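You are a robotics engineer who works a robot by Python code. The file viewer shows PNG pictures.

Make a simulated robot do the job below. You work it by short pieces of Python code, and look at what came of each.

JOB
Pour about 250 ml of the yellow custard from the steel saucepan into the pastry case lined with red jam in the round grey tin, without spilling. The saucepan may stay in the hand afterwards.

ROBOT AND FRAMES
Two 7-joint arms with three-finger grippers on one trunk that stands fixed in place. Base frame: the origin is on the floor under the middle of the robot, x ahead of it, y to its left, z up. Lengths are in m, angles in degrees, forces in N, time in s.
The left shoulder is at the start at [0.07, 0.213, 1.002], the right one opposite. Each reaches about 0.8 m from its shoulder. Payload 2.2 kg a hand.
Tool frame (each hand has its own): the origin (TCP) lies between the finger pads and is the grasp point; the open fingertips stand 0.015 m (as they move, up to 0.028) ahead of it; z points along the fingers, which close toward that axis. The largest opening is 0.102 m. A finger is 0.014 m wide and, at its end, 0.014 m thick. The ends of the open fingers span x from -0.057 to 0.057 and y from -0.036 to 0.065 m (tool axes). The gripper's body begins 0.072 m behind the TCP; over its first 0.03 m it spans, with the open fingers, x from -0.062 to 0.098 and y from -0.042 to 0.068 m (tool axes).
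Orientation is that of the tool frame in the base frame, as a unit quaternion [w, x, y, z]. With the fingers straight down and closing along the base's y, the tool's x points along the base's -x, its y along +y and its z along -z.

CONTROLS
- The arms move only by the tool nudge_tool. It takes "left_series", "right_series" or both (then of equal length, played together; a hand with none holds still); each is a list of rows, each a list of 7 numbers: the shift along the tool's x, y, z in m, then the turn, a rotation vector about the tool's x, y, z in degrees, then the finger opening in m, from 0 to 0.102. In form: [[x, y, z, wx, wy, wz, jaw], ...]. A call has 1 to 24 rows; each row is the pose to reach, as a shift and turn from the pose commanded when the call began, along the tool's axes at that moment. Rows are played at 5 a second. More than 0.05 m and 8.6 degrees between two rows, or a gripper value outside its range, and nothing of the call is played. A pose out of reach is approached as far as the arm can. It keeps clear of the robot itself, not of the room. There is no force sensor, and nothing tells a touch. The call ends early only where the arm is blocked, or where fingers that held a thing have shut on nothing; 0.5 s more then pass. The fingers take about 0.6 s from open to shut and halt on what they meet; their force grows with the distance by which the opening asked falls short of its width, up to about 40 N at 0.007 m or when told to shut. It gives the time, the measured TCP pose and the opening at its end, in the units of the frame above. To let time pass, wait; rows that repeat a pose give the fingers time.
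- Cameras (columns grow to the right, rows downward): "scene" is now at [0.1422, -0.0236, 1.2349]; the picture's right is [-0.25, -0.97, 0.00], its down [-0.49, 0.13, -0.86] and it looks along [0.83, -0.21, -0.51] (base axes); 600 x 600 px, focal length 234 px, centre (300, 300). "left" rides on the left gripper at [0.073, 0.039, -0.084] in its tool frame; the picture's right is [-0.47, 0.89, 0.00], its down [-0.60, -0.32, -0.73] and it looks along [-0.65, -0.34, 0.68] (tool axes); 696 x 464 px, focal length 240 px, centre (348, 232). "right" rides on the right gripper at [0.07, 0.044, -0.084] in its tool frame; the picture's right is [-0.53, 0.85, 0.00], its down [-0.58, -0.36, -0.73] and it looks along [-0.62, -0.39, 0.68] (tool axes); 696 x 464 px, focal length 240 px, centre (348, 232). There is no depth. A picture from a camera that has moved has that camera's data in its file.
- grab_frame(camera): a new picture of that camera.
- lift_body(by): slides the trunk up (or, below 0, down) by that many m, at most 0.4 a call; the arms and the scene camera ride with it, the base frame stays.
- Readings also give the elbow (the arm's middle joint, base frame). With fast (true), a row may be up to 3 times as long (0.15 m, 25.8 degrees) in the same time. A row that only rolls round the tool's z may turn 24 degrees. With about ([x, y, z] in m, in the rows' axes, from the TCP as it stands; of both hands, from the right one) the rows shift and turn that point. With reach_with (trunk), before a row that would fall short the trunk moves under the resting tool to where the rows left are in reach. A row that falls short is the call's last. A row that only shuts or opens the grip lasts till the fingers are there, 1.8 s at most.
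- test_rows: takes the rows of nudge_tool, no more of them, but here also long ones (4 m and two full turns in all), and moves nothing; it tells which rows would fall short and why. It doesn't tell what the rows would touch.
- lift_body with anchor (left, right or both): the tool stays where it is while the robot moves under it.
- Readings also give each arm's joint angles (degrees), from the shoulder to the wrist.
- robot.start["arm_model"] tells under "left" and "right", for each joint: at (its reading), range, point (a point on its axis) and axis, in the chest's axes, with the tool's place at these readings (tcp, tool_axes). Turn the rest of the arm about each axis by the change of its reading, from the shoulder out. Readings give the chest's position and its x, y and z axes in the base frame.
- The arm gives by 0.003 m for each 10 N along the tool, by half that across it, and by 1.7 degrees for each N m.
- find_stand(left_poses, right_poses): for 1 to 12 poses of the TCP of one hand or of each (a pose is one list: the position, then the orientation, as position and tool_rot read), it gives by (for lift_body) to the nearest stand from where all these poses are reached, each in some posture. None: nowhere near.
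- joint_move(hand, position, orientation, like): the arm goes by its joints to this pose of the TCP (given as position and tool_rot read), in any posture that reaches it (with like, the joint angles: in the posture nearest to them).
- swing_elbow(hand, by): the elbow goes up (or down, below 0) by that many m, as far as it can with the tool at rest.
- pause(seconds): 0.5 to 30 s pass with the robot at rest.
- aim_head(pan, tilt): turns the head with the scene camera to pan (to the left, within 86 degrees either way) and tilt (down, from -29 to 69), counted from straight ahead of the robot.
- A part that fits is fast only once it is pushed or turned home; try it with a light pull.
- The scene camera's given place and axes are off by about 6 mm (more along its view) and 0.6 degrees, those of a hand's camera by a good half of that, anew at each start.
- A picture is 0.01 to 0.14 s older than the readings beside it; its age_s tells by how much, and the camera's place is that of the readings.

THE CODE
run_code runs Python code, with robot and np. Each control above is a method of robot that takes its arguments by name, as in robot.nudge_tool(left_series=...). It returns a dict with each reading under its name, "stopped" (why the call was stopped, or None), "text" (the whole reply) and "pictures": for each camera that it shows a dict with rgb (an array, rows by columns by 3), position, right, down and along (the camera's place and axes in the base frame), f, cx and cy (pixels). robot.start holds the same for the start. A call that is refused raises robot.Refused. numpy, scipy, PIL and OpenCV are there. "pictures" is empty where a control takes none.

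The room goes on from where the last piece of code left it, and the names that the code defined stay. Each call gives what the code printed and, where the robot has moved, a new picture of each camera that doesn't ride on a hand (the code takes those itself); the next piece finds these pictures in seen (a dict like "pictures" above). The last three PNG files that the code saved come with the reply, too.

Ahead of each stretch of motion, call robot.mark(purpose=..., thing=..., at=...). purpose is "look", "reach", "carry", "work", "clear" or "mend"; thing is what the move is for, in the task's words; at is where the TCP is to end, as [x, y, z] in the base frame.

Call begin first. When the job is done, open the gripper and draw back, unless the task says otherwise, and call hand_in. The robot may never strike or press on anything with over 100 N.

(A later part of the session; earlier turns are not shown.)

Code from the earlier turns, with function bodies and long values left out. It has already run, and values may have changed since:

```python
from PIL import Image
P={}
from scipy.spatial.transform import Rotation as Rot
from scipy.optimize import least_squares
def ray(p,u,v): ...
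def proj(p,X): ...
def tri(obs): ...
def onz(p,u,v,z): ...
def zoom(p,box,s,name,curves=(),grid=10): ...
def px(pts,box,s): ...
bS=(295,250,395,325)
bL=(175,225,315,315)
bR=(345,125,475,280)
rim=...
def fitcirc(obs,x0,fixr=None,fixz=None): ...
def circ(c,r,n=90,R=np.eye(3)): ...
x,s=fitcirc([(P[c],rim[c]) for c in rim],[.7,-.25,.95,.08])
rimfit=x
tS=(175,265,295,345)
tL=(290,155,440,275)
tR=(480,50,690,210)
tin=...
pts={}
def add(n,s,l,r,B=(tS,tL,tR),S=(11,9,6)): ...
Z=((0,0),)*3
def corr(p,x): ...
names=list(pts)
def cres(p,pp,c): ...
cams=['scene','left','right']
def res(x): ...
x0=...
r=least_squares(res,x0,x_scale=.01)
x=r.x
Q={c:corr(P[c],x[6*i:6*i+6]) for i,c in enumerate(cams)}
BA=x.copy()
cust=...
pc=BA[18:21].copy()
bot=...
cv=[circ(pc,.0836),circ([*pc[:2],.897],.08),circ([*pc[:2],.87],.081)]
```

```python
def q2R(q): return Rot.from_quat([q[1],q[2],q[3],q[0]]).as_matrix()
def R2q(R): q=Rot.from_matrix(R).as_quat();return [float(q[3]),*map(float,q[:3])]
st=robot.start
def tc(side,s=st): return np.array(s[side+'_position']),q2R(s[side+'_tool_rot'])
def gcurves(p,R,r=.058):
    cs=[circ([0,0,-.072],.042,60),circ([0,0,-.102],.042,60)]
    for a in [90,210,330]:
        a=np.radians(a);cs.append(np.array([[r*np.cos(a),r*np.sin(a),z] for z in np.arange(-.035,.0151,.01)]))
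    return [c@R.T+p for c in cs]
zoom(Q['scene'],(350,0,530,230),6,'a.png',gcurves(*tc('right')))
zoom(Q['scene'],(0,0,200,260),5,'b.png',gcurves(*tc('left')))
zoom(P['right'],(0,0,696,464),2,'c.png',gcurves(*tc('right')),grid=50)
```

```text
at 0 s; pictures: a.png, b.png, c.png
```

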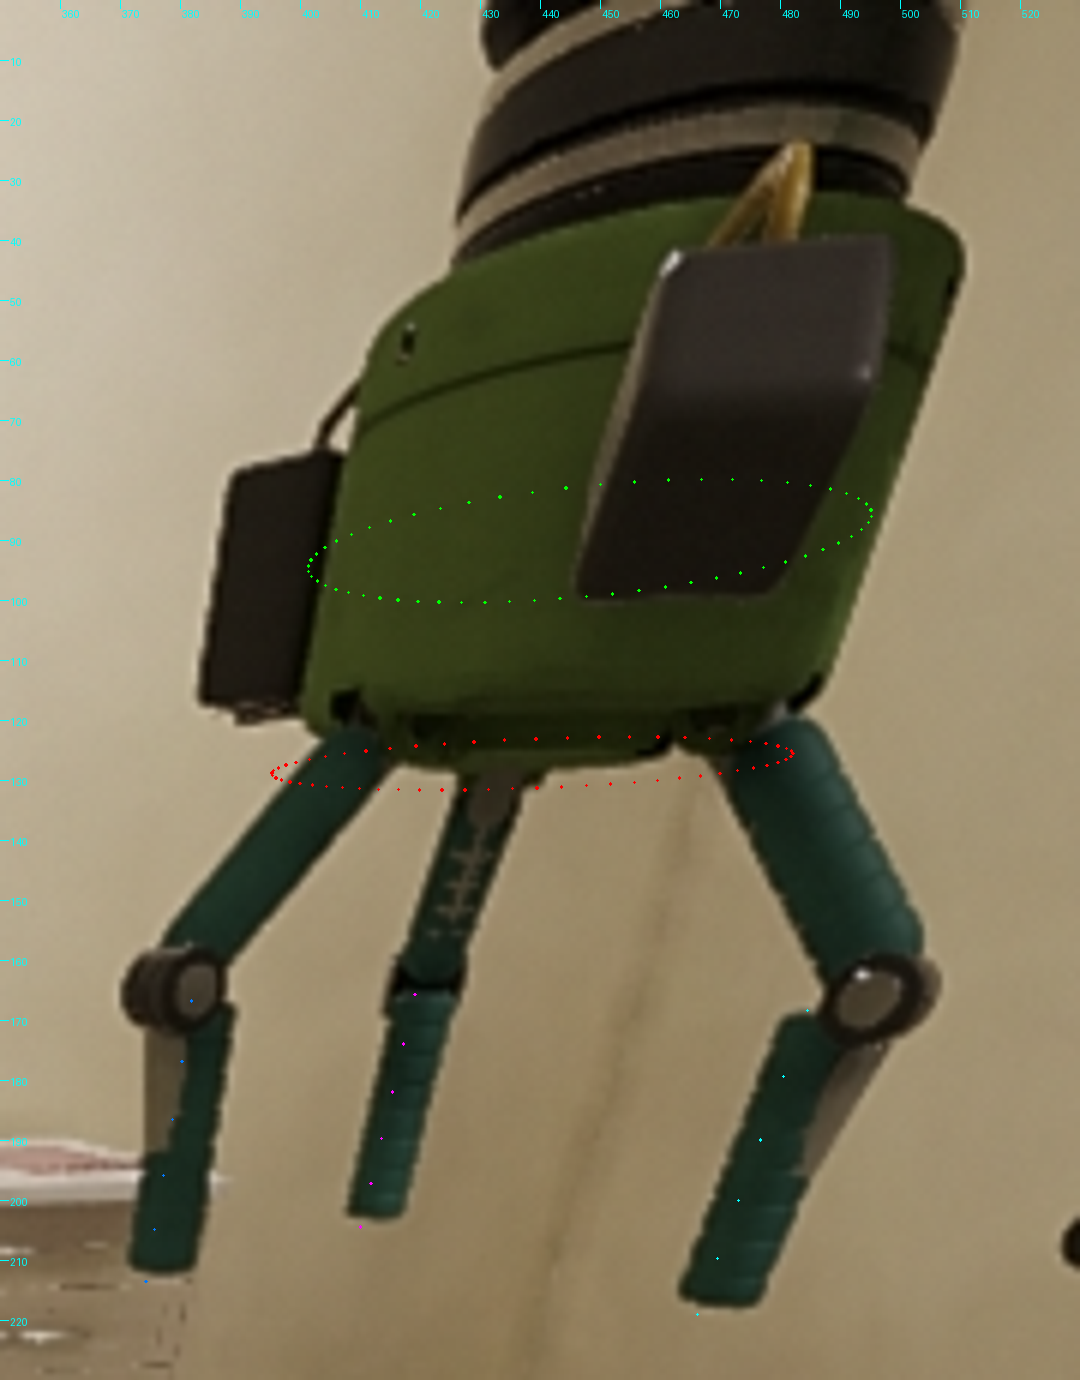

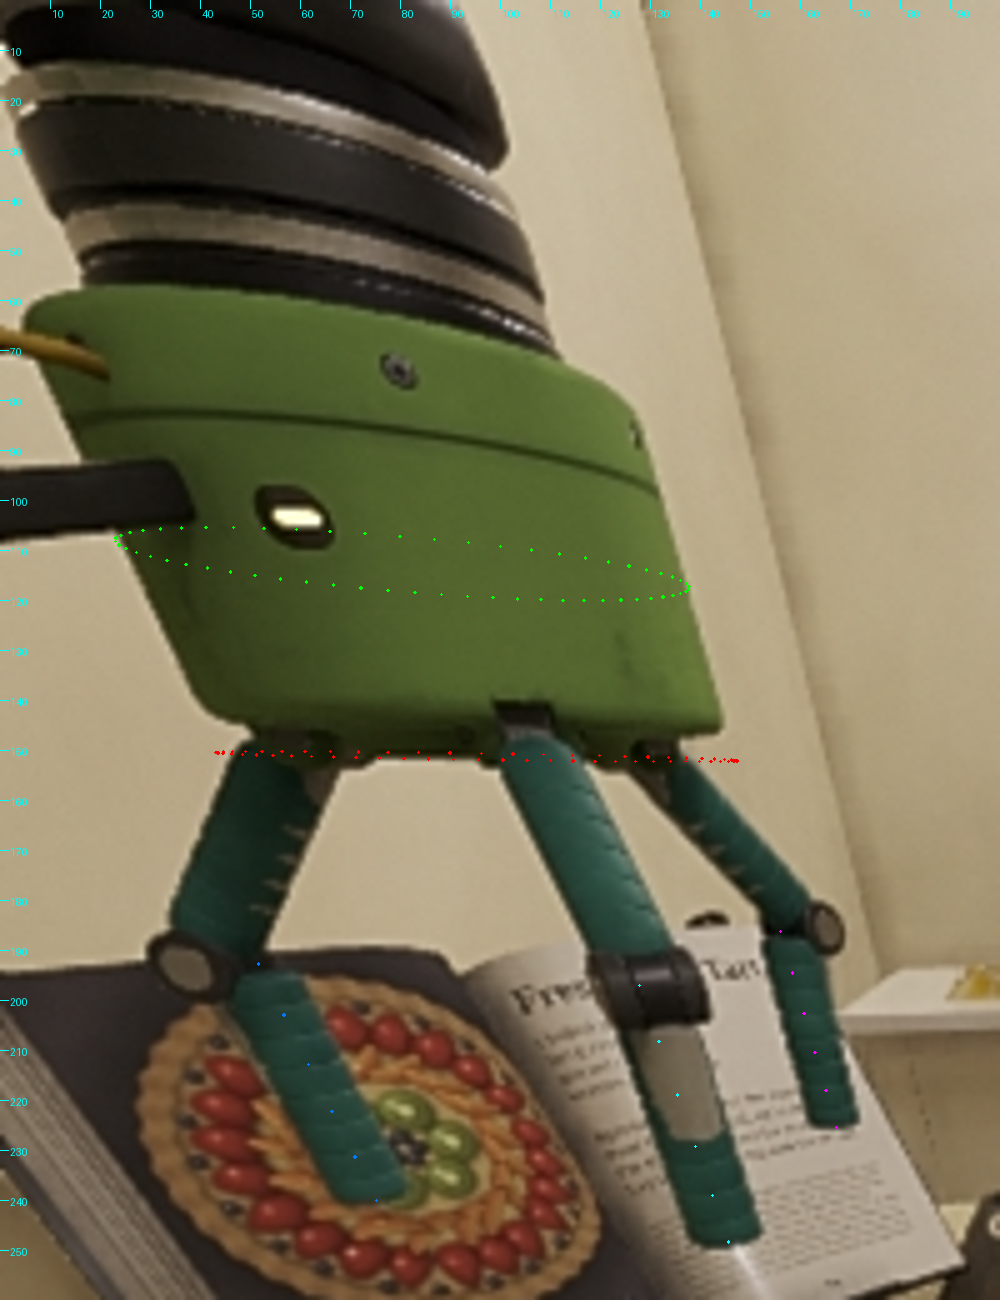

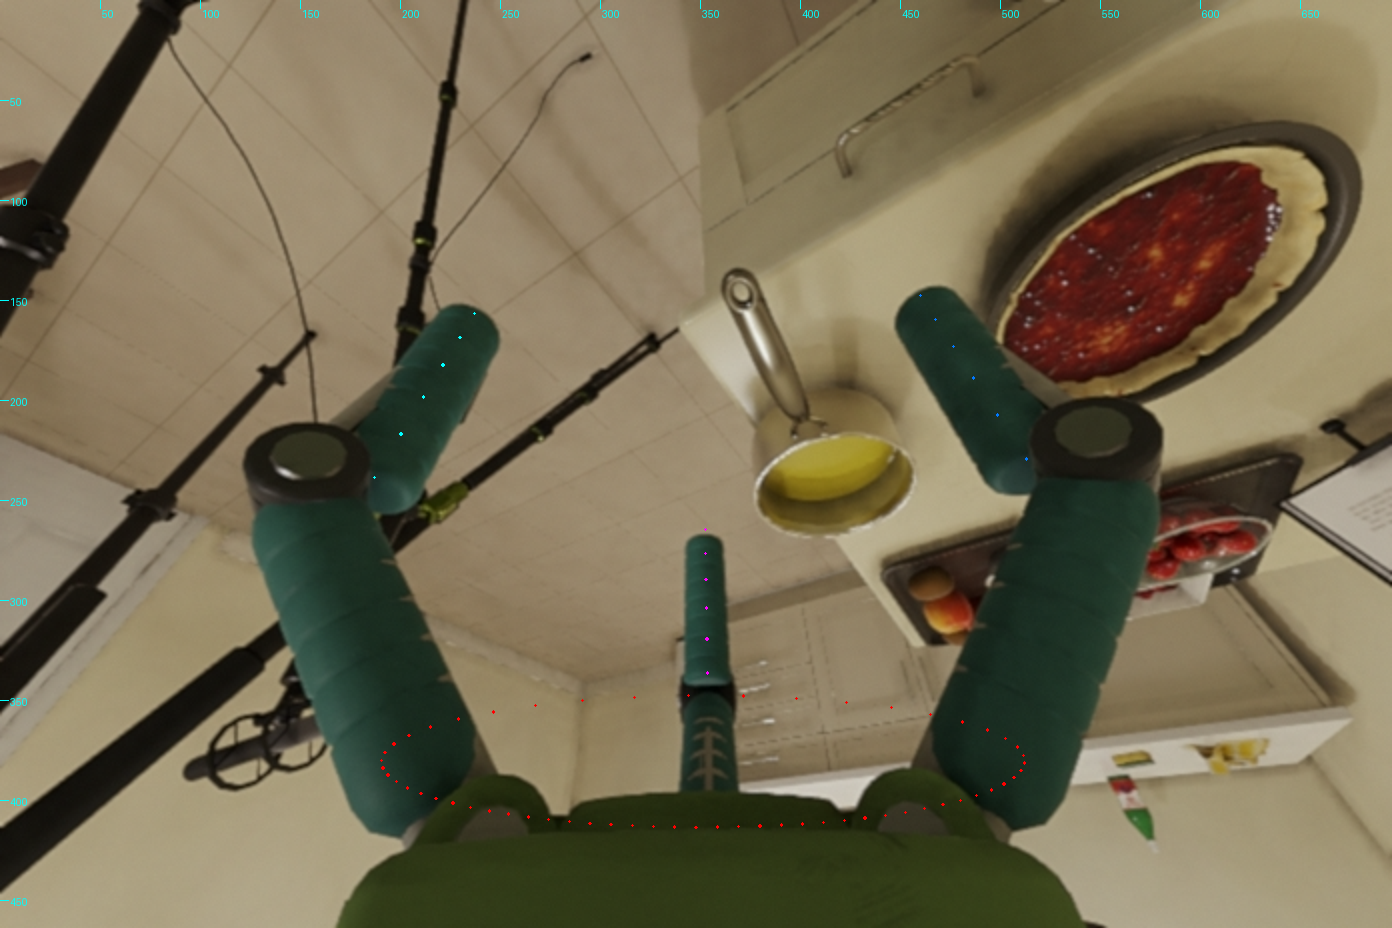

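```python
hole=BA[26+3*names.index('hole'):][:3]
hd=np.r_[(pc-hole)[:2],0];hd/=np.linalg.norm(hd);lf=np.cross([0,0,1],hd);print(hd,np.degrees(np.arctan2(hd[1],hd[0])))
def onplane(p,u,v,X0,n):
    o,d=ray(p,u,v);return o+d*((X0-o)@n)/(d@n)
E={'left':[px([(165,162),(230,200),(300,240),(380,283),(460,317),(540,338)],bL,10),px([(95,228),(160,265),(230,300),(310,330),(400,355),(480,366),(550,371)],bL,10)],
'scene':[px([(650,435),(700,443),(750,470),(800,512),(850,565),(900,620),(960,672)],bS,12),px([(625,478),(680,535),(740,600),(800,675),(850,730)],bS,12)],
'right':[px([(128,165),(165,255),(215,360),(270,470),(325,570),(375,645),(415,680)],bR,8),px([(265,120),(305,210),(350,305),(395,405),(435,505),(465,590),(477,655)],bR,8)]}
for c in ['left','scene']:
  for e in E[c]:
    print(c,[(round(-(X-pc)@hd,3),round(X[2],4)) for X in [onplane(Q[c],*q,pc,lf) for q in e]])
from scipy.interpolate import CubicSpline
kn=np.array([.115,.14,.18,.225,.275])
def hmodel(x): return CubicSpline(kn,x[:5]),CubicSpline(kn,x[5:10]),CubicSpline(kn,x[10:15]),x[15],x[16]
def hres(x):
    z,a,b,y0,y1=hmodel(x);o=[]
    for c in E:
      for e in E[c]:
        for q in e:
            O,d=ray(Q[c],*q);t=np.linspace(.25,.75,1500);X=O+t[:,None]*d
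            s=-(X-pc)@hd;m=(s>.10)&(s<.29);X=X[m];s=s[m]
            y=(X-pc)@lf-y0-y1*(s-.2);rr=np.hypot(y/a(s),(X[:,2]-z(s))/b(s));i=rr.argmin()
            o.append((1-1/rr[i])*np.hypot(y[i],X[i,2]-z(s[i]))*1000)
    o+=list(np.diff(x[10:15]/x[5:10])*8)+list(np.diff(x[5:10])[1:]*100)
    return o
r=least_squares(hres,np.r_[.948,.962,.975,.982,.988,.007,.011,.012,.012,.012,.004,.006,.007,.007,.007,0,0],x_scale=.001,diff_step=None)
print(r.x,np.std(r.fun));HM=r.x
print('mic tip',tri([(Q['scene'],530,207),(Q['right'],188/2,773/2)]))
print('green',tri([(Q['scene'],495,302),(Q['right'],443/2,502/2),(Q['left'],212/2,552/2)]))
print('green2',tri([(Q['scene'],526,315),(Q['left'],141/2,518/2)]))
print('leg',tri([(Q['scene'],499,435),(Q['left'],220/2,295/2),(Q['right'],425/2,238/2)]))
```

```text
[ 0.9934 -0.1144  0.    ] -6.571803605193873
left [(np.float64(0.206), np.float64(0.9691)), (np.float64(0.192), np.float64(0.9672)), (np.float64(0.176), np.float64(0.9649)), (np.float64(0.158), np.float64(0.9615)), (np.float64(0.138), np.float64(0.9563)), (np.float64(0.119), np.float64(0.9481))]
left [(np.float64(0.211), np.float64(0.9882)), (np.float64(0.197), np.float64(0.9866)), (np.float64(0.183), np.float64(0.984)), (np.float64(0.166), np.float64(0.9792)), (np.float64(0.147), np.float64(0.9718)), (np.float64(0.13), np.float64(0.9626)), (np.float64(0.114), np.float64(0.953))]
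scene [(np.float64(0.141), np.float64(0.9668)), (np.float64(0.168), np.float64(0.9795)), (np.float64(0.194), np.float64(0.9875)), (np.float64(0.219), np.float64(0.9923)), (np.float64(0.243), np.float64(0.9949)), (np.float64(0.264), np.float64(0.997)), (np.float64(0.287), np.float64(1.0013))]
scene [(np.float64(0.129), np.float64(0.9504)), (np.float64(0.164), np.float64(0.9563)), (np.float64(0.199), np.float64(0.9615)), (np.float64(0.23), np.float64(0.9645)), (np.float64(0.254), np.float64(0.968))]
[ 0.9508  0.9631  0.9748  0.9801  0.9859  0.0062  0.0099  0.0123  0.0125  0.0119  0.0026  0.0035  0.0043  0.0044  0.0051  0.0003 -0.0051] 0.5092650446805816
mic tip (array([ 0.4072, -0.4292,  1.2152]), [array([ 15.2, -25.8]), array([ 35.3, -52.8])])
green (array([ 0.5916, -0.7582,  0.8679]), [array([ 2.1, -1. ]), array([ 1.5, -0.7]), array([ 0.7, -0.7])])
green2 (array([ 0.5023, -0.7463,  0.8747]), [array([-0.5,  0.9]), array([-0.7,  1. ])])
leg (array([ 0.3697, -0.6853,  0.5484]), [array([1.5, 0.3]), array([0.6, 0.7]), array([ 0.7, -0.7])])
at 0 s; pictures: none, as the robot has not moved
```

```python
print('mic tip',tri([(Q['scene'],530,207),(Q['left'],40/2,762/2)]))
print('mic mount',tri([(Q['scene'],577,199),(Q['right'],268/2,745/2)]))
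pR,RR=tc('right')
for nm,a,u,v,sg in [('kn',330,307,452,1),('kn',90,1092,430,-1),('pv',330,495,832,1),('pv',90,912,826,-1)]:
    a=np.radians(a);er=np.array([np.cos(a),np.sin(a),0]);et=np.array([-np.sin(a),np.cos(a),0])
    X=onplane(Q['right'],u/2,v/2,pR+RR@(et*sg*.009),RR@et);X=RR.T@(X-pR);print(nm,X@er,X[2])
AM=st['arm_model']
def fk(q,side='right',chest=np.array([0,0,1.002])):
    m=AM[side];R=np.eye(3);t=np.zeros(3);ps=[]
    for i in range(7):
        a=np.array(m['axis'][i]);a/=np.linalg.norm(a);p=np.array(m['point'][i])
        ps.append(R@p+t+chest)
        Ri=Rot.from_rotvec(a*np.radians(q[i]-m['at'][i])).as_matrix()
        t=t+R@(p-Ri@p);R=R@Ri
    return R@np.array(m['tcp'])+t+chest,R@np.array(m['tool_axes']).T,ps
rng_=np.array(AM['right']['range'])
def ik(p,R,q0,dz=0,w=1e-4):
    def f(q):
        a,b,_=fk(q,chest=np.array([0,0,1.002+dz]));return np.r_[a-p,.2*Rot.from_matrix(b@R.T).as_rotvec(),w*np.radians(q-q0)]
    r=least_squares(f,np.clip(q0,rng_[:,0]+1,rng_[:,1]-1),bounds=(rng_[:,0],rng_[:,1]));return r.x,np.linalg.norm(r.fun[:6])
up=np.array([0,0,1.])
def gR(pitch):
    a=np.radians(pitch);z=hd*np.cos(a)-up*np.sin(a);x=hd*np.sin(a)+up*np.cos(a);return np.stack([x,np.cross(z,x),z],1)
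Rg=gR(47);pg=np.r_[(pc-.18*hd)[:2],.965]
rs=np.random.RandomState(0)
for dz in [0,.2]:
  print(dz);S=[]
  for k in range(16):
    q0=np.array(st['right_joint angles']) if k==0 else rs.uniform(rng_[:,0],rng_[:,1])
    q,e=ik(pg,Rg,q0,dz)
    if e<1e-3:S.append((fk(q)[2][3][2],k,q.round(0),(fk(q)[2][3]+[0,0,dz]).round(2)))
  for s_ in sorted(S,key=lambda a:a[0]):print(*s_[1:])
```

```text
mic tip (array([ 0.5725, -0.677 ,  1.1467]), [array([ 0.1, -0.2]), array([ 0.1, -0.2])])
mic mount (array([ 0.5469, -0.7739,  1.1676]), [array([ 2.3, -1.6]), array([ 2.6, -2.1])])
kn 0.06565649128027053 -0.03975480033208311
kn 0.06451179419368618 -0.03919008172078786
pv 0.030166406321301298 -0.07877713834275374
pv 0.029725834311912287 -0.07844628650445533
0
3 [ 62. -20.  23. 109. 148. 115. -28.] [ 0.34 -0.12  0.89]
14 [  60.   30.  -19.  109.   32. -115. -149.] [ 0.31 -0.36  0.89]
8 [  60.   30.  -19.  109.   32. -115. -149.] [ 0.31 -0.36  0.89]
7 [  63.  -23.   26.  109.  -36. -113.  149.] [ 0.33 -0.11  0.9 ]
15 [ 63. -23.  26. 109. 144. 113. -32.] [ 0.33 -0.11  0.9 ]
9 [  63.  -23.   26.  109.  -36. -113.  148.] [ 0.33 -0.11  0.9 ]
13 [  67.   41.  -34.  109. -135.  106.   43.] [ 0.3  -0.4   0.93]
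1 [  74.   47.  -45.  109. -128.  100.   49.] [ 0.29 -0.42  0.96]
6 [  79.   50.  -51.  109.   55.  -97. -129.] [ 0.28 -0.43  0.98]
12 [  79.   50.  -52.  109.   55.  -96. -129.] [ 0.28 -0.43  0.98]
5 [  85.   53.  -60.  109.   58.  -92. -126.] [ 0.27 -0.44  1.  ]
10 [ -42.  130.   51.  109. -102.   60.   67.] [ 0.22 -0.43  1.15]
0.2
1 [ 26.  -6.  11. 112.  -7. -93. 172.] [ 0.22 -0.18  0.94]
13 [ 29. -19.  22. 112. 164.  90. -22.] [ 0.23 -0.12  0.96]
4 [  26.   24.  -13.  112.   14.  -91. -156.] [ 0.22 -0.33  0.96]
10 [ 31. -23.  26. 112. -19. -89. 154.] [ 0.24 -0.11  0.97]
5 [  35.   42.  -32.  112. -154.   84.   44.] [ 0.22 -0.4   1.02]
9 [  35.   42.  -32.  112.   26.  -83. -136.] [ 0.22 -0.4   1.02]
3 [  76.   58.  -88.  112.   38.  -66. -107.] [ 0.25 -0.45  1.16]
14 [  87.   57. -102.  112.   40.  -62. -102.] [ 0.26 -0.45  1.19]
at 0 s; pictures: none, as the robot has not moved
```

```python
def pl(p,a,b):
    o,d1=ray(p,*a);_,d2=ray(p,*b);n=np.cross(d1,d2);n/=np.linalg.norm(n);return n,n@o
pls=[pl(Q['right'],(310/2,335/2),(0,690/2)),pl(Q['right'],(280/2,635/2),(0,862/2)),pl(Q['right'],(165/2,10/2),(0,280/2)),pl(Q['left'],(185/2,347/2),(0,485/2)),pl(Q['scene'],(378,391),(600,237))]
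A=np.array([a for a,b in pls]);b=np.array([b for a,b in pls]);ap=np.linalg.lstsq(A,b,rcond=None)[0];print('apex',ap,A@ap-b)
print('feet',onz(Q['left'],185/2,347/2,0),onz(Q['left'],307/2,345/2,0))
n,c_=pls[2];print('third leg pt',onplane(Q['left'],8,5,n*c_,n))
def slerp(Ra,Rb,t): return Rot.from_rotvec(Rot.from_matrix(Rb@Ra.T).as_rotvec()*t).as_matrix()@Ra
def rot(ax,deg): return Rot.from_rotvec(np.array(ax)/np.linalg.norm(ax)*np.radians(deg)).as_matrix()
q=np.array(st['right_joint angles'])
for sg in [1,-1]:
    q=np.array(st['right_joint angles'])
    yaw=173.4 if sg>0 else -186.6
    for t in np.linspace(0,1,21)[1:]:
        R=rot(lf,-43*t)@rot(up,yaw*t)@RR;q,e=ik(pR+(pg-pR)*t,R,q)
        if round(t*20)%4==0:print(sg,q.round(0),round(e,4),fk(q)[2][3])
    if e<1e-3:qg=q.copy()
tcn=BA[22:25].copy()
def pourpose(yaw,phi,th,lipw):
    # phi: lip direction in pan frame, from forward to the left
    d=rot(up,phi)@hd;lip=pc+.0836*d
    M=rot(up,yaw)@rot(np.cross(up,d),th)
    return lipw+M@(pg-lip),M@Rg,M
for yaw,phi in [(20,90),(35,90),(50,90),(25,60),(40,60),(35,45)]:
    d=rot(up,phi+yaw)@hd;lw=np.r_[tcn[:2],.945]-.02*d
    q=qg.copy();p1,R1,_=pourpose(yaw,phi,0,lw+[0,0,.07])
    for t in np.linspace(0,1,8):q,e=ik(pg+(p1-pg)*t,slerp(Rg,R1,t),q)
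    print(yaw,phi,'level',q.round(0),round(e,4))
    for t in np.linspace(0,1,8):
        p1,R1,_=pourpose(yaw,phi,55*t,lw+[0,0,.07*(1-t)]);q,e=ik(p1,R1,q)
    print('   pour',q.round(0),round(e,4),'tcp',p1,'wrist',fk(q)[2][5],'elbow',fk(q)[2][3])
```

```text
apex [ 0.3887 -0.9388  1.4335] [ 0.0129  0.0029 -0.0042 -0.0074 -0.0048]
feet [ 0.3891 -1.6116  0.    ] [ 0.5584 -1.2757  0.    ]
third leg pt [-0.1214 -0.974   0.0646]
1 [ 142.   39.  -99.   77.  -62.  115. -172.] 0.0093 [ 0.2287 -0.3826  1.1968]
1 [ 120.   46.  -72.  104.  -82.  115. -172.] 0.084 [ 0.2655 -0.4102  1.1238]
1 [ 165.   32. -147.  132. -107.   56. -172.] 0.1397 [ 0.1618 -0.3584  1.2516]
1 [ 154.   23. -147.  137. -130.   65. -172.] 0.1686 [ 0.218  -0.3165  1.2454]
1 [ 150.    1. -147.  144. -131.   77. -172.] 0.2198 [ 0.2413 -0.2051  1.2518]
-1 [ 165.   26. -145.   74.  -35.   98. -120.] 0.0 [ 0.1668 -0.3294  1.2646]
-1 [ 164.   31. -145.   86.  -44.   82.  -78.] 0.0 [ 0.165  -0.3534  1.2533]
-1 [ 163.   34. -147.   97.  -55.   67.  -33.] 0.0 [ 0.17   -0.3698  1.2414]
-1 [ 158.   38. -147.  105.  -72.   55.   16.] 0.0 [ 0.1868 -0.387   1.221 ]
-1 [ 149.   41. -146.  109.  -95.   48.   70.] 0.0 [ 0.212  -0.401   1.1928]
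20 90 level [ 148.   33. -131.  105.  -78.   47.   52.] 0.0
   pour [ 151.   -2. -135.  105.  -96.   71.   57.] 0.0 tcp [ 0.551  -0.0784  1.0225] wrist [0.3797 0.0122 1.112 ] elbow [ 0.2345 -0.1801  1.2543]
35 90 level [ 137.   40. -124.   91.  -67.   48.   16.] 0.0
   pour [ 148.   15. -137.  113. -116.   61.   51.] 0.0 tcp [ 0.5812 -0.1172  1.0225] wrist [ 0.3923 -0.074   1.112 ] elbow [ 0.2435 -0.2711  1.2436]
50 90 level [ 124.   37. -115.   66.  -50.   58.  -22.] 0.0
   pour [ 143.   30. -137.  111. -128.   45.   35.] 0.0 tcp [ 0.6205 -0.1468  1.0225] wrist [ 0.4268 -0.154   1.112 ] elbow [ 0.2485 -0.3479  1.2065]
25 60 level [ 153.   41. -131.  114.  -78.   48.   48.] 0.0
   pour [ 147.   -6. -128.   68.  -68.   92.   15.] 0.0 tcp [ 0.5392 -0.0563  1.0962] wrist [0.4329 0.0534 1.2454] elbow [ 0.248  -0.1566  1.2405]
40 60 level [ 141.   49. -126.   98.  -64.   50.    8.] 0.0
   pour [ 149.    6. -129.   81.  -73.   78.    5.] 0.0 tcp [ 0.5641 -0.0989  1.0962] wrist [ 0.4331 -0.0204  1.2454] elbow [ 0.2398 -0.2227  1.2528]
35 45 level [ 153.   48. -133.  111.  -69.   46.   25.] 0.0
   pour [ 142.   -9. -130.   45.  -60.  100.   -8.] 0.0 tcp [ 0.5548 -0.0695  1.1267] wrist [0.4757 0.0259 1.3006] elbow [ 0.2673 -0.1431  1.2209]
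at 0 s; pictures: none, as the robot has not moved
```

```python
def grasp_from(pc,hd,zs,bs,s_front=.15,zf=.016,gap=.0015,yoff=.0045,yawt=1.3):
    lf=np.cross(up,hd)
    H=lambda s:np.r_[(pc-s*hd)[:2],zs(s)]
    best=None
    for pit in np.arange(40,60,.1):
        a=np.radians(pit);z=hd*np.cos(a)-up*np.sin(a);x=hd*np.sin(a)+up*np.cos(a);R=np.stack([x,np.cross(z,x),z],1)
        p=H(s_front)-R@[.0217,yoff,zf]
        e=p+R@[-.042,yoff,-.075];s=-(e-pc)@hd;g=e[2]-zs(s)-bs(s)
        if g>=gap:break
    T=np.array([R.T@(H(s_)-p) for s_ in np.arange(.12,.29,.001)])
    print('pitch',pit,'heel s',s,[(xx,round(.12+.001*np.abs(T[:,0]-xx).argmin(),3),T[np.abs(T[:,0]-xx).argmin(),2].round(4)) for xx in [.0217,0,-.027]])
    M=rot(up,yawt);c=H(s_front+.035)
    return c+M@(p-c),M@R
zs,as_,bs,_,_=hmodel(HM)
pg,Rg=grasp_from(pc,hd,zs,bs);print(pg,R2q(Rg))
cmd=[pR.copy(),RR.copy()]
def rows_for(poses,jaws):
    p0,R0=cmd
    if np.isscalar(jaws):jaws=[jaws]*len(poses)
    return [[*map(float,R0.T@(p-p0)),*map(float,np.degrees(Rot.from_matrix(R0.T@R).as_rotvec())),float(j)] for (p,R),j in zip(poses,jaws)]
def steps(poses):
    L=[tuple(cmd)]+list(poses)
    return max(np.linalg.norm(a[0]-b[0]) for a,b in zip(L,L[1:])),max(np.degrees(Rot.from_matrix(a[1].T@b[1]).magnitude()) for a,b in zip(L,L[1:]))
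def go(poses,jaws):
    global last
    last=robot.nudge_tool(right_series=rows_for(poses,jaws));cmd[0],cmd[1]=poses[-1][0].copy(),poses[-1][1].copy()
    p,R=tc('right',last)
    print('t',last['t'],'stopped',last['stopped'],'pos',p,'err',p-cmd[0],np.degrees(Rot.from_matrix(R@cmd[1].T).as_rotvec()).round(2),'jaw',last['right_gripper_width'],'q',last['right_joint angles'],'elbow',last['right_elbow'])
    return last
ppre=pg+.075*up-.03*hd
hg=np.degrees(np.arctan2(Rg[1,2],Rg[0,2]));pitg=np.degrees(np.arcsin(-Rg[2,2]));lfg=rot(up,hg)@[0,1,0]
def appr(t): return pR+(ppre-pR)*t, rot(lfg,-(90-pitg)*t)@rot(up,(-180+hg)*t)@slerp(RR,q2R([0,0,1,0]),t)
print(np.degrees(Rot.from_matrix(appr(1)[1].T@Rg).magnitude()))
ps=[appr(t) for t in np.linspace(0,1,25)[1:]];print(steps(ps))
tst=[appr(t) for t in np.linspace(0,1,13)[1:]]+[(pg,Rg),(pg+.07*up,Rg)]
d=rot(up,140)@hd;lw=np.r_[tcn[:2],.97]+.01*d
tst+=[pourpose(50,90,th,lw+[0,0,.04*(1-th/55)])[:2] for th in [0,20,40,55,62]]
print(robot.test_rows(right_series=rows_for(tst,.085))['text'])
```

```text
pitch 46.8000000000001 heel s 0.25872908820625456 [(0.0217, np.float64(0.15), np.float64(0.016)), (0, np.float64(0.189), np.float64(-0.0176)), (-0.027, np.float64(0.23), np.float64(-0.0487))]
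[ 0.5805 -0.2567  0.9637] [0.016929657524092957, 0.9287927349644075, -0.04275943390694121, 0.3677350581402467]
1.3527388893544997e-14
(np.float64(0.008776443024118945), np.float64(7.926453862287865))
right hand would fall short: row 12, 13, 14, 15 (row 12: joint 6, 7 at its end (1 is at the shoulder); short by 0.008 m and 147.0 degrees; another posture of the arm reaches the last pose; with reach_with the robot looks for a place from which the rows are in reach)
at 0 s; pictures: scene
```

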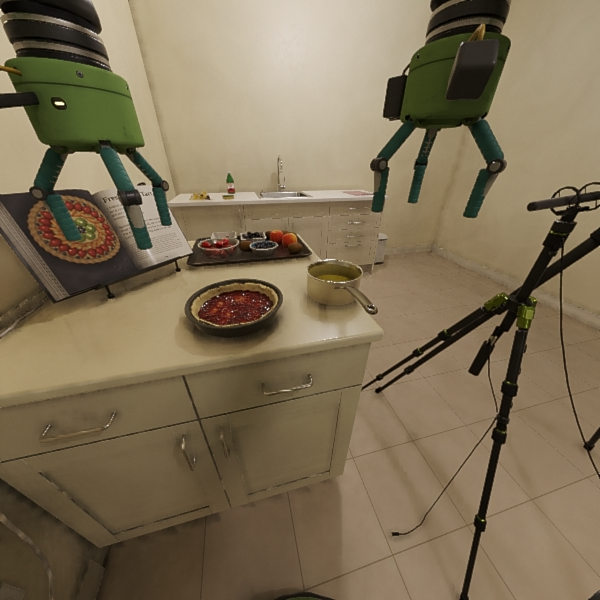

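```python
def rows_for(poses,jaws):
    p0,R0=cmd;out=[];prev=np.zeros(3)
    if np.isscalar(jaws):jaws=[jaws]*len(poses)
    for (p,R),j in zip(poses,jaws):
        w=np.degrees(Rot.from_matrix(R0.T@R).as_rotvec());n=np.linalg.norm(w)
        if n>1:
            w2=w/n*(n-360)
            if np.linalg.norm(w2-prev)<np.linalg.norm(w-prev):w=w2
        prev=w;out.append([*map(float,R0.T@(p-p0)),*map(float,w),float(j)])
    return out
print(np.array(rows_for(tst,.085)).round(3))
print(robot.test_rows(right_series=rows_for(tst,.085))['text'])
print(robot.test_rows(right_series=rows_for(ps,.085))['text'])
```

```text
[[ -0.011  -0.001   0.013  -0.145  -3.637  15.427   0.085]
 [ -0.023  -0.002   0.026  -1.268  -7.23   30.824   0.085]
 [ -0.034  -0.004   0.04   -3.382 -10.643  46.159   0.085]
 [ -0.046  -0.005   0.053  -6.5   -13.736  61.396   0.085]
 [ -0.057  -0.006   0.066 -10.633 -16.353  76.493   0.085]
 [ -0.069  -0.007   0.079 -15.793 -18.326  91.402   0.085]
 [ -0.08   -0.008   0.093 -21.988 -19.462 106.062   0.085]
 [ -0.092  -0.01    0.106 -29.219 -19.539 120.396   0.085]
 [ -0.103  -0.011   0.119 -37.48  -18.3   134.302   0.085]
 [ -0.115  -0.012   0.132 -46.746 -15.438 147.646   0.085]
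 [ -0.126  -0.013   0.145 -56.967 -10.586 160.246   0.085]
 [ -0.138  -0.014   0.159 -68.048  -3.304 171.847   0.085]
 [ -0.168  -0.018   0.234 -68.048  -3.304 171.847   0.085]
 [ -0.168  -0.018   0.164 -68.048  -3.304 171.847   0.085]
 [ -0.219   0.084   0.173 -50.373  20.619 127.38    0.085]
 [ -0.213   0.091   0.162 -56.724  -1.956 118.937   0.085]
 [ -0.2     0.104   0.155 -61.438 -23.498 108.013   0.085]
 [ -0.188   0.117   0.155 -63.915 -38.856  98.344   0.085]
 [ -0.182   0.124   0.156 -64.764 -45.764  93.428   0.085]]
every row is in reach
every row is in reach
at 0 s; pictures: scene
```

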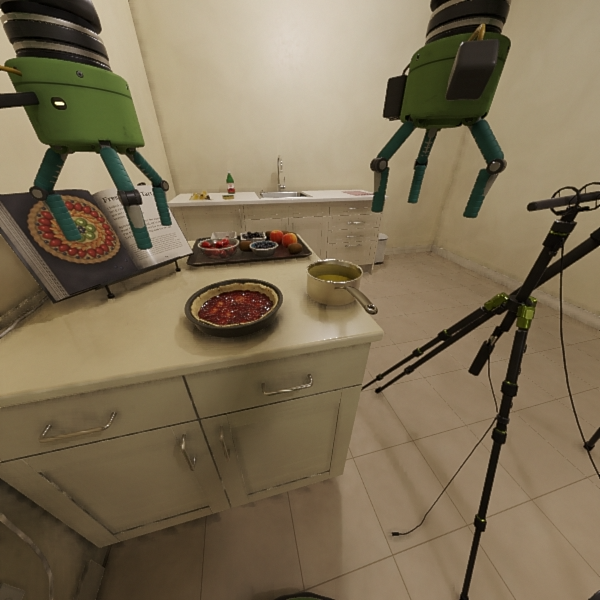

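```python
Hl=np.array([np.r_[(pc-s*hd)[:2],zs(s)] for s in np.arange(.11,.291,.004)])
def fpts(p,R,r): return np.array([[r*np.cos(a),r*np.sin(a),z] for a in np.radians([90,210,330]) for z in np.arange(-.035,.021,.005)])@R.T+p
cl=[np.linalg.norm(fpts(p,R,.052)[:,None]-Hl[None],axis=2).min() for p,R in ps];print(np.round(cl[-8:],3))
assert min(cl)>.027
robot.mark(purpose='reach',thing='steel saucepan',at=pg.tolist())
go(ps,list(np.linspace(.1,.09,24)))
def grab(c): return robot.grab_frame(camera=c)['pictures'][c]
P1={c:grab(c) for c in cams};S1=last
Image.fromarray(P1['right']['rgb']).resize((1392,928),Image.LANCZOS).save('a.png')
Image.fromarray(P1['left']['rgb']).resize((1392,928),Image.LANCZOS).save('b.png')
```

```text
[0.058 0.05  0.041 0.035 0.03  0.028 0.029 0.033]
t 5.5 stopped None pos [ 0.5493 -0.2534  1.0402] err [-0.0014 -0.0001  0.0015] [ 0.14 -0.18 -0.09] jaw 0.0878 q [144.5, 51.3, -122.0, 108.4, -92.6, 69.0, 60.1] elbow [0.2018, -0.4322, 1.1604]
at 6 s; pictures: scene, a.png, b.png
```

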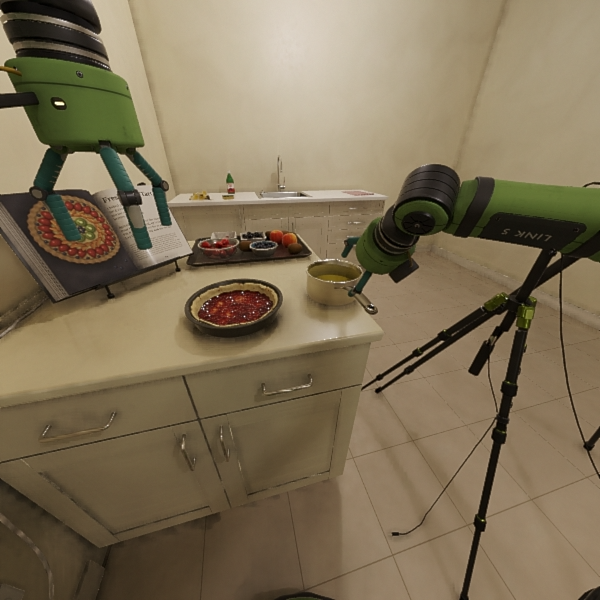

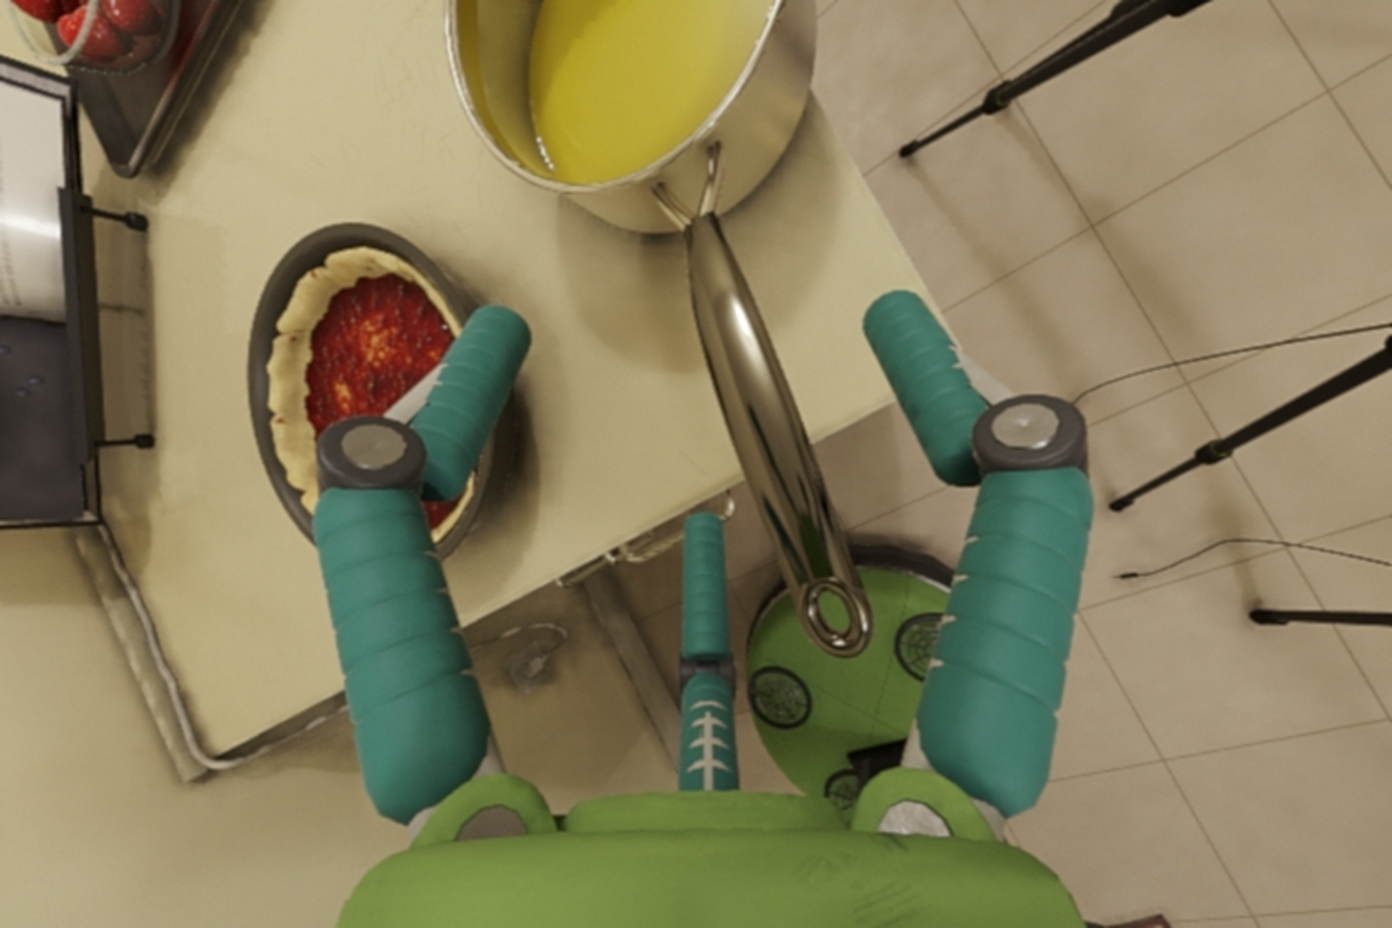

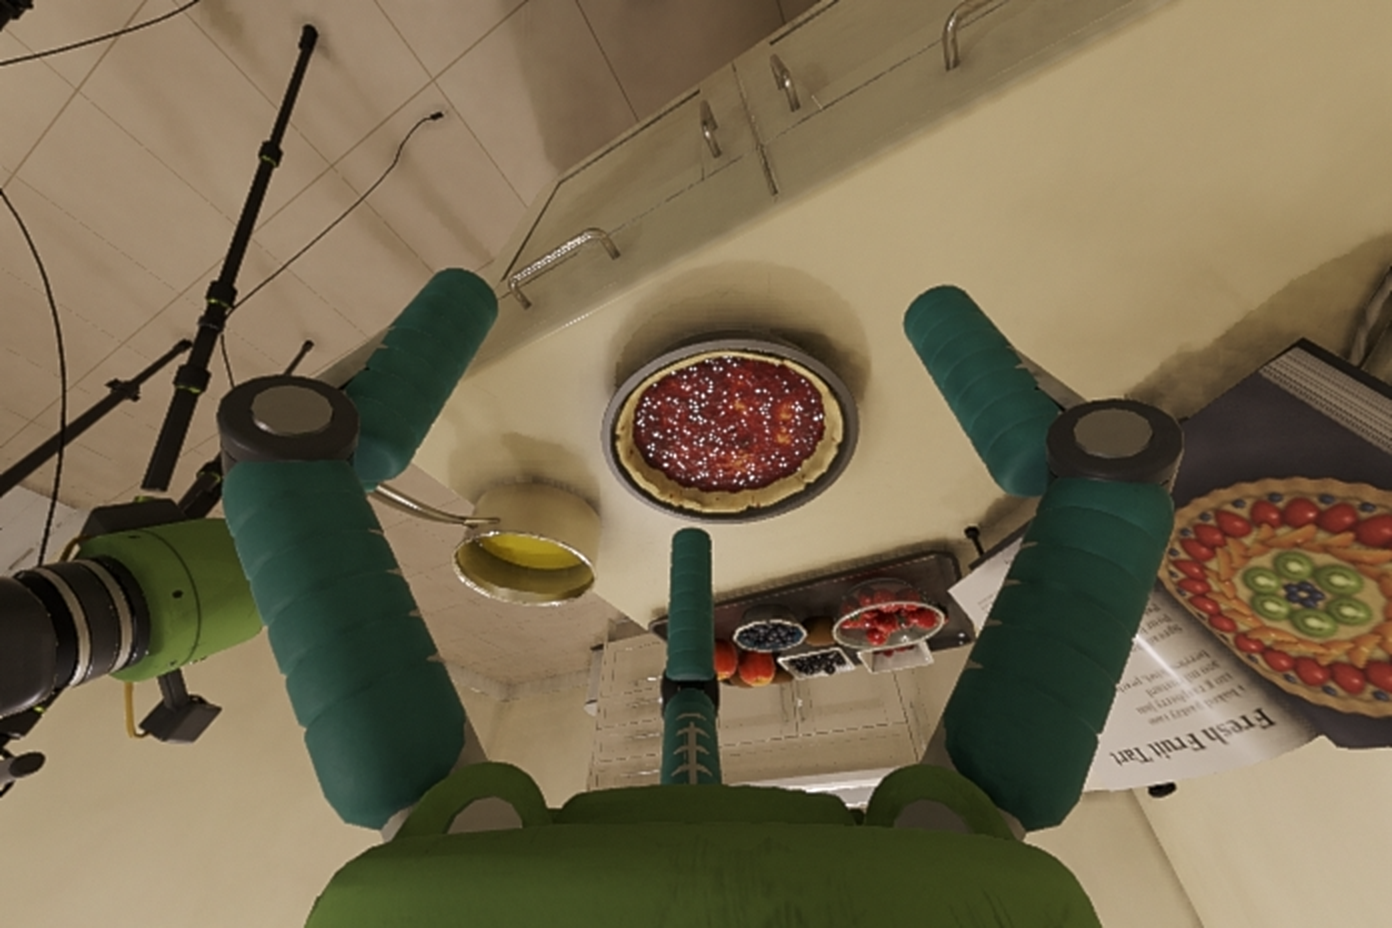

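```python
dR=BA[12:18];dRt=np.r_[RR.T@dR[:3],RR.T@dR[3:]]
def cq(Pn,s):
    R=tc('right',s)[1]
    return {'scene':corr(Pn['scene'],BA[:6]),'left':corr(Pn['left'],BA[6:12]),'right':corr(Pn['right'],np.r_[R@dRt[:3],R@dRt[3:]])}
Q1=cq(P1,S1)
for c in cams:print(P1[c]['position'],P1[c]['along'])
hw=as_(np.arange(.11,.291,.004))[:,None]
cv=[circ(pc,.0836,200),circ([*pc[:2],.897],.08,200),circ([*pc[:2],.87],.081,200),Hl+hw*lf,Hl-hw*lf]
zoom(Q1['right'],(210,0,460,340),4,'a.png',cv)
p1,R1=tc('right',S1)
def bodylines(p,R):
    return [np.array([[r*np.cos(np.radians(a)),r*np.sin(np.radians(a)),z] for z in np.arange(-.13,-.075,.003)])@R.T+p for a,r in [(180,.042),(150,.042),(180,.058),(150,.058)]]+[circ([0,0,-.076],.042,60)@R.T+p]
zoom(Q1['scene'],(335,200,435,320),10,'b.png',bodylines(p1,R1))
zoom(Q1['left'],(10,235,140,375),8,'c.png',bodylines(p1,R1))
```

```text
[ 0.1422 -0.0236  1.2349] [ 0.8337 -0.2133 -0.5093]
[0.3919 0.1488 1.2564] [ 0.6475 -0.3397 -0.6822]
[ 0.5381 -0.2983  1.1473] [ 0.0554  0.3882 -0.9199]
at 6 s; pictures: a.png, b.png, c.png
```

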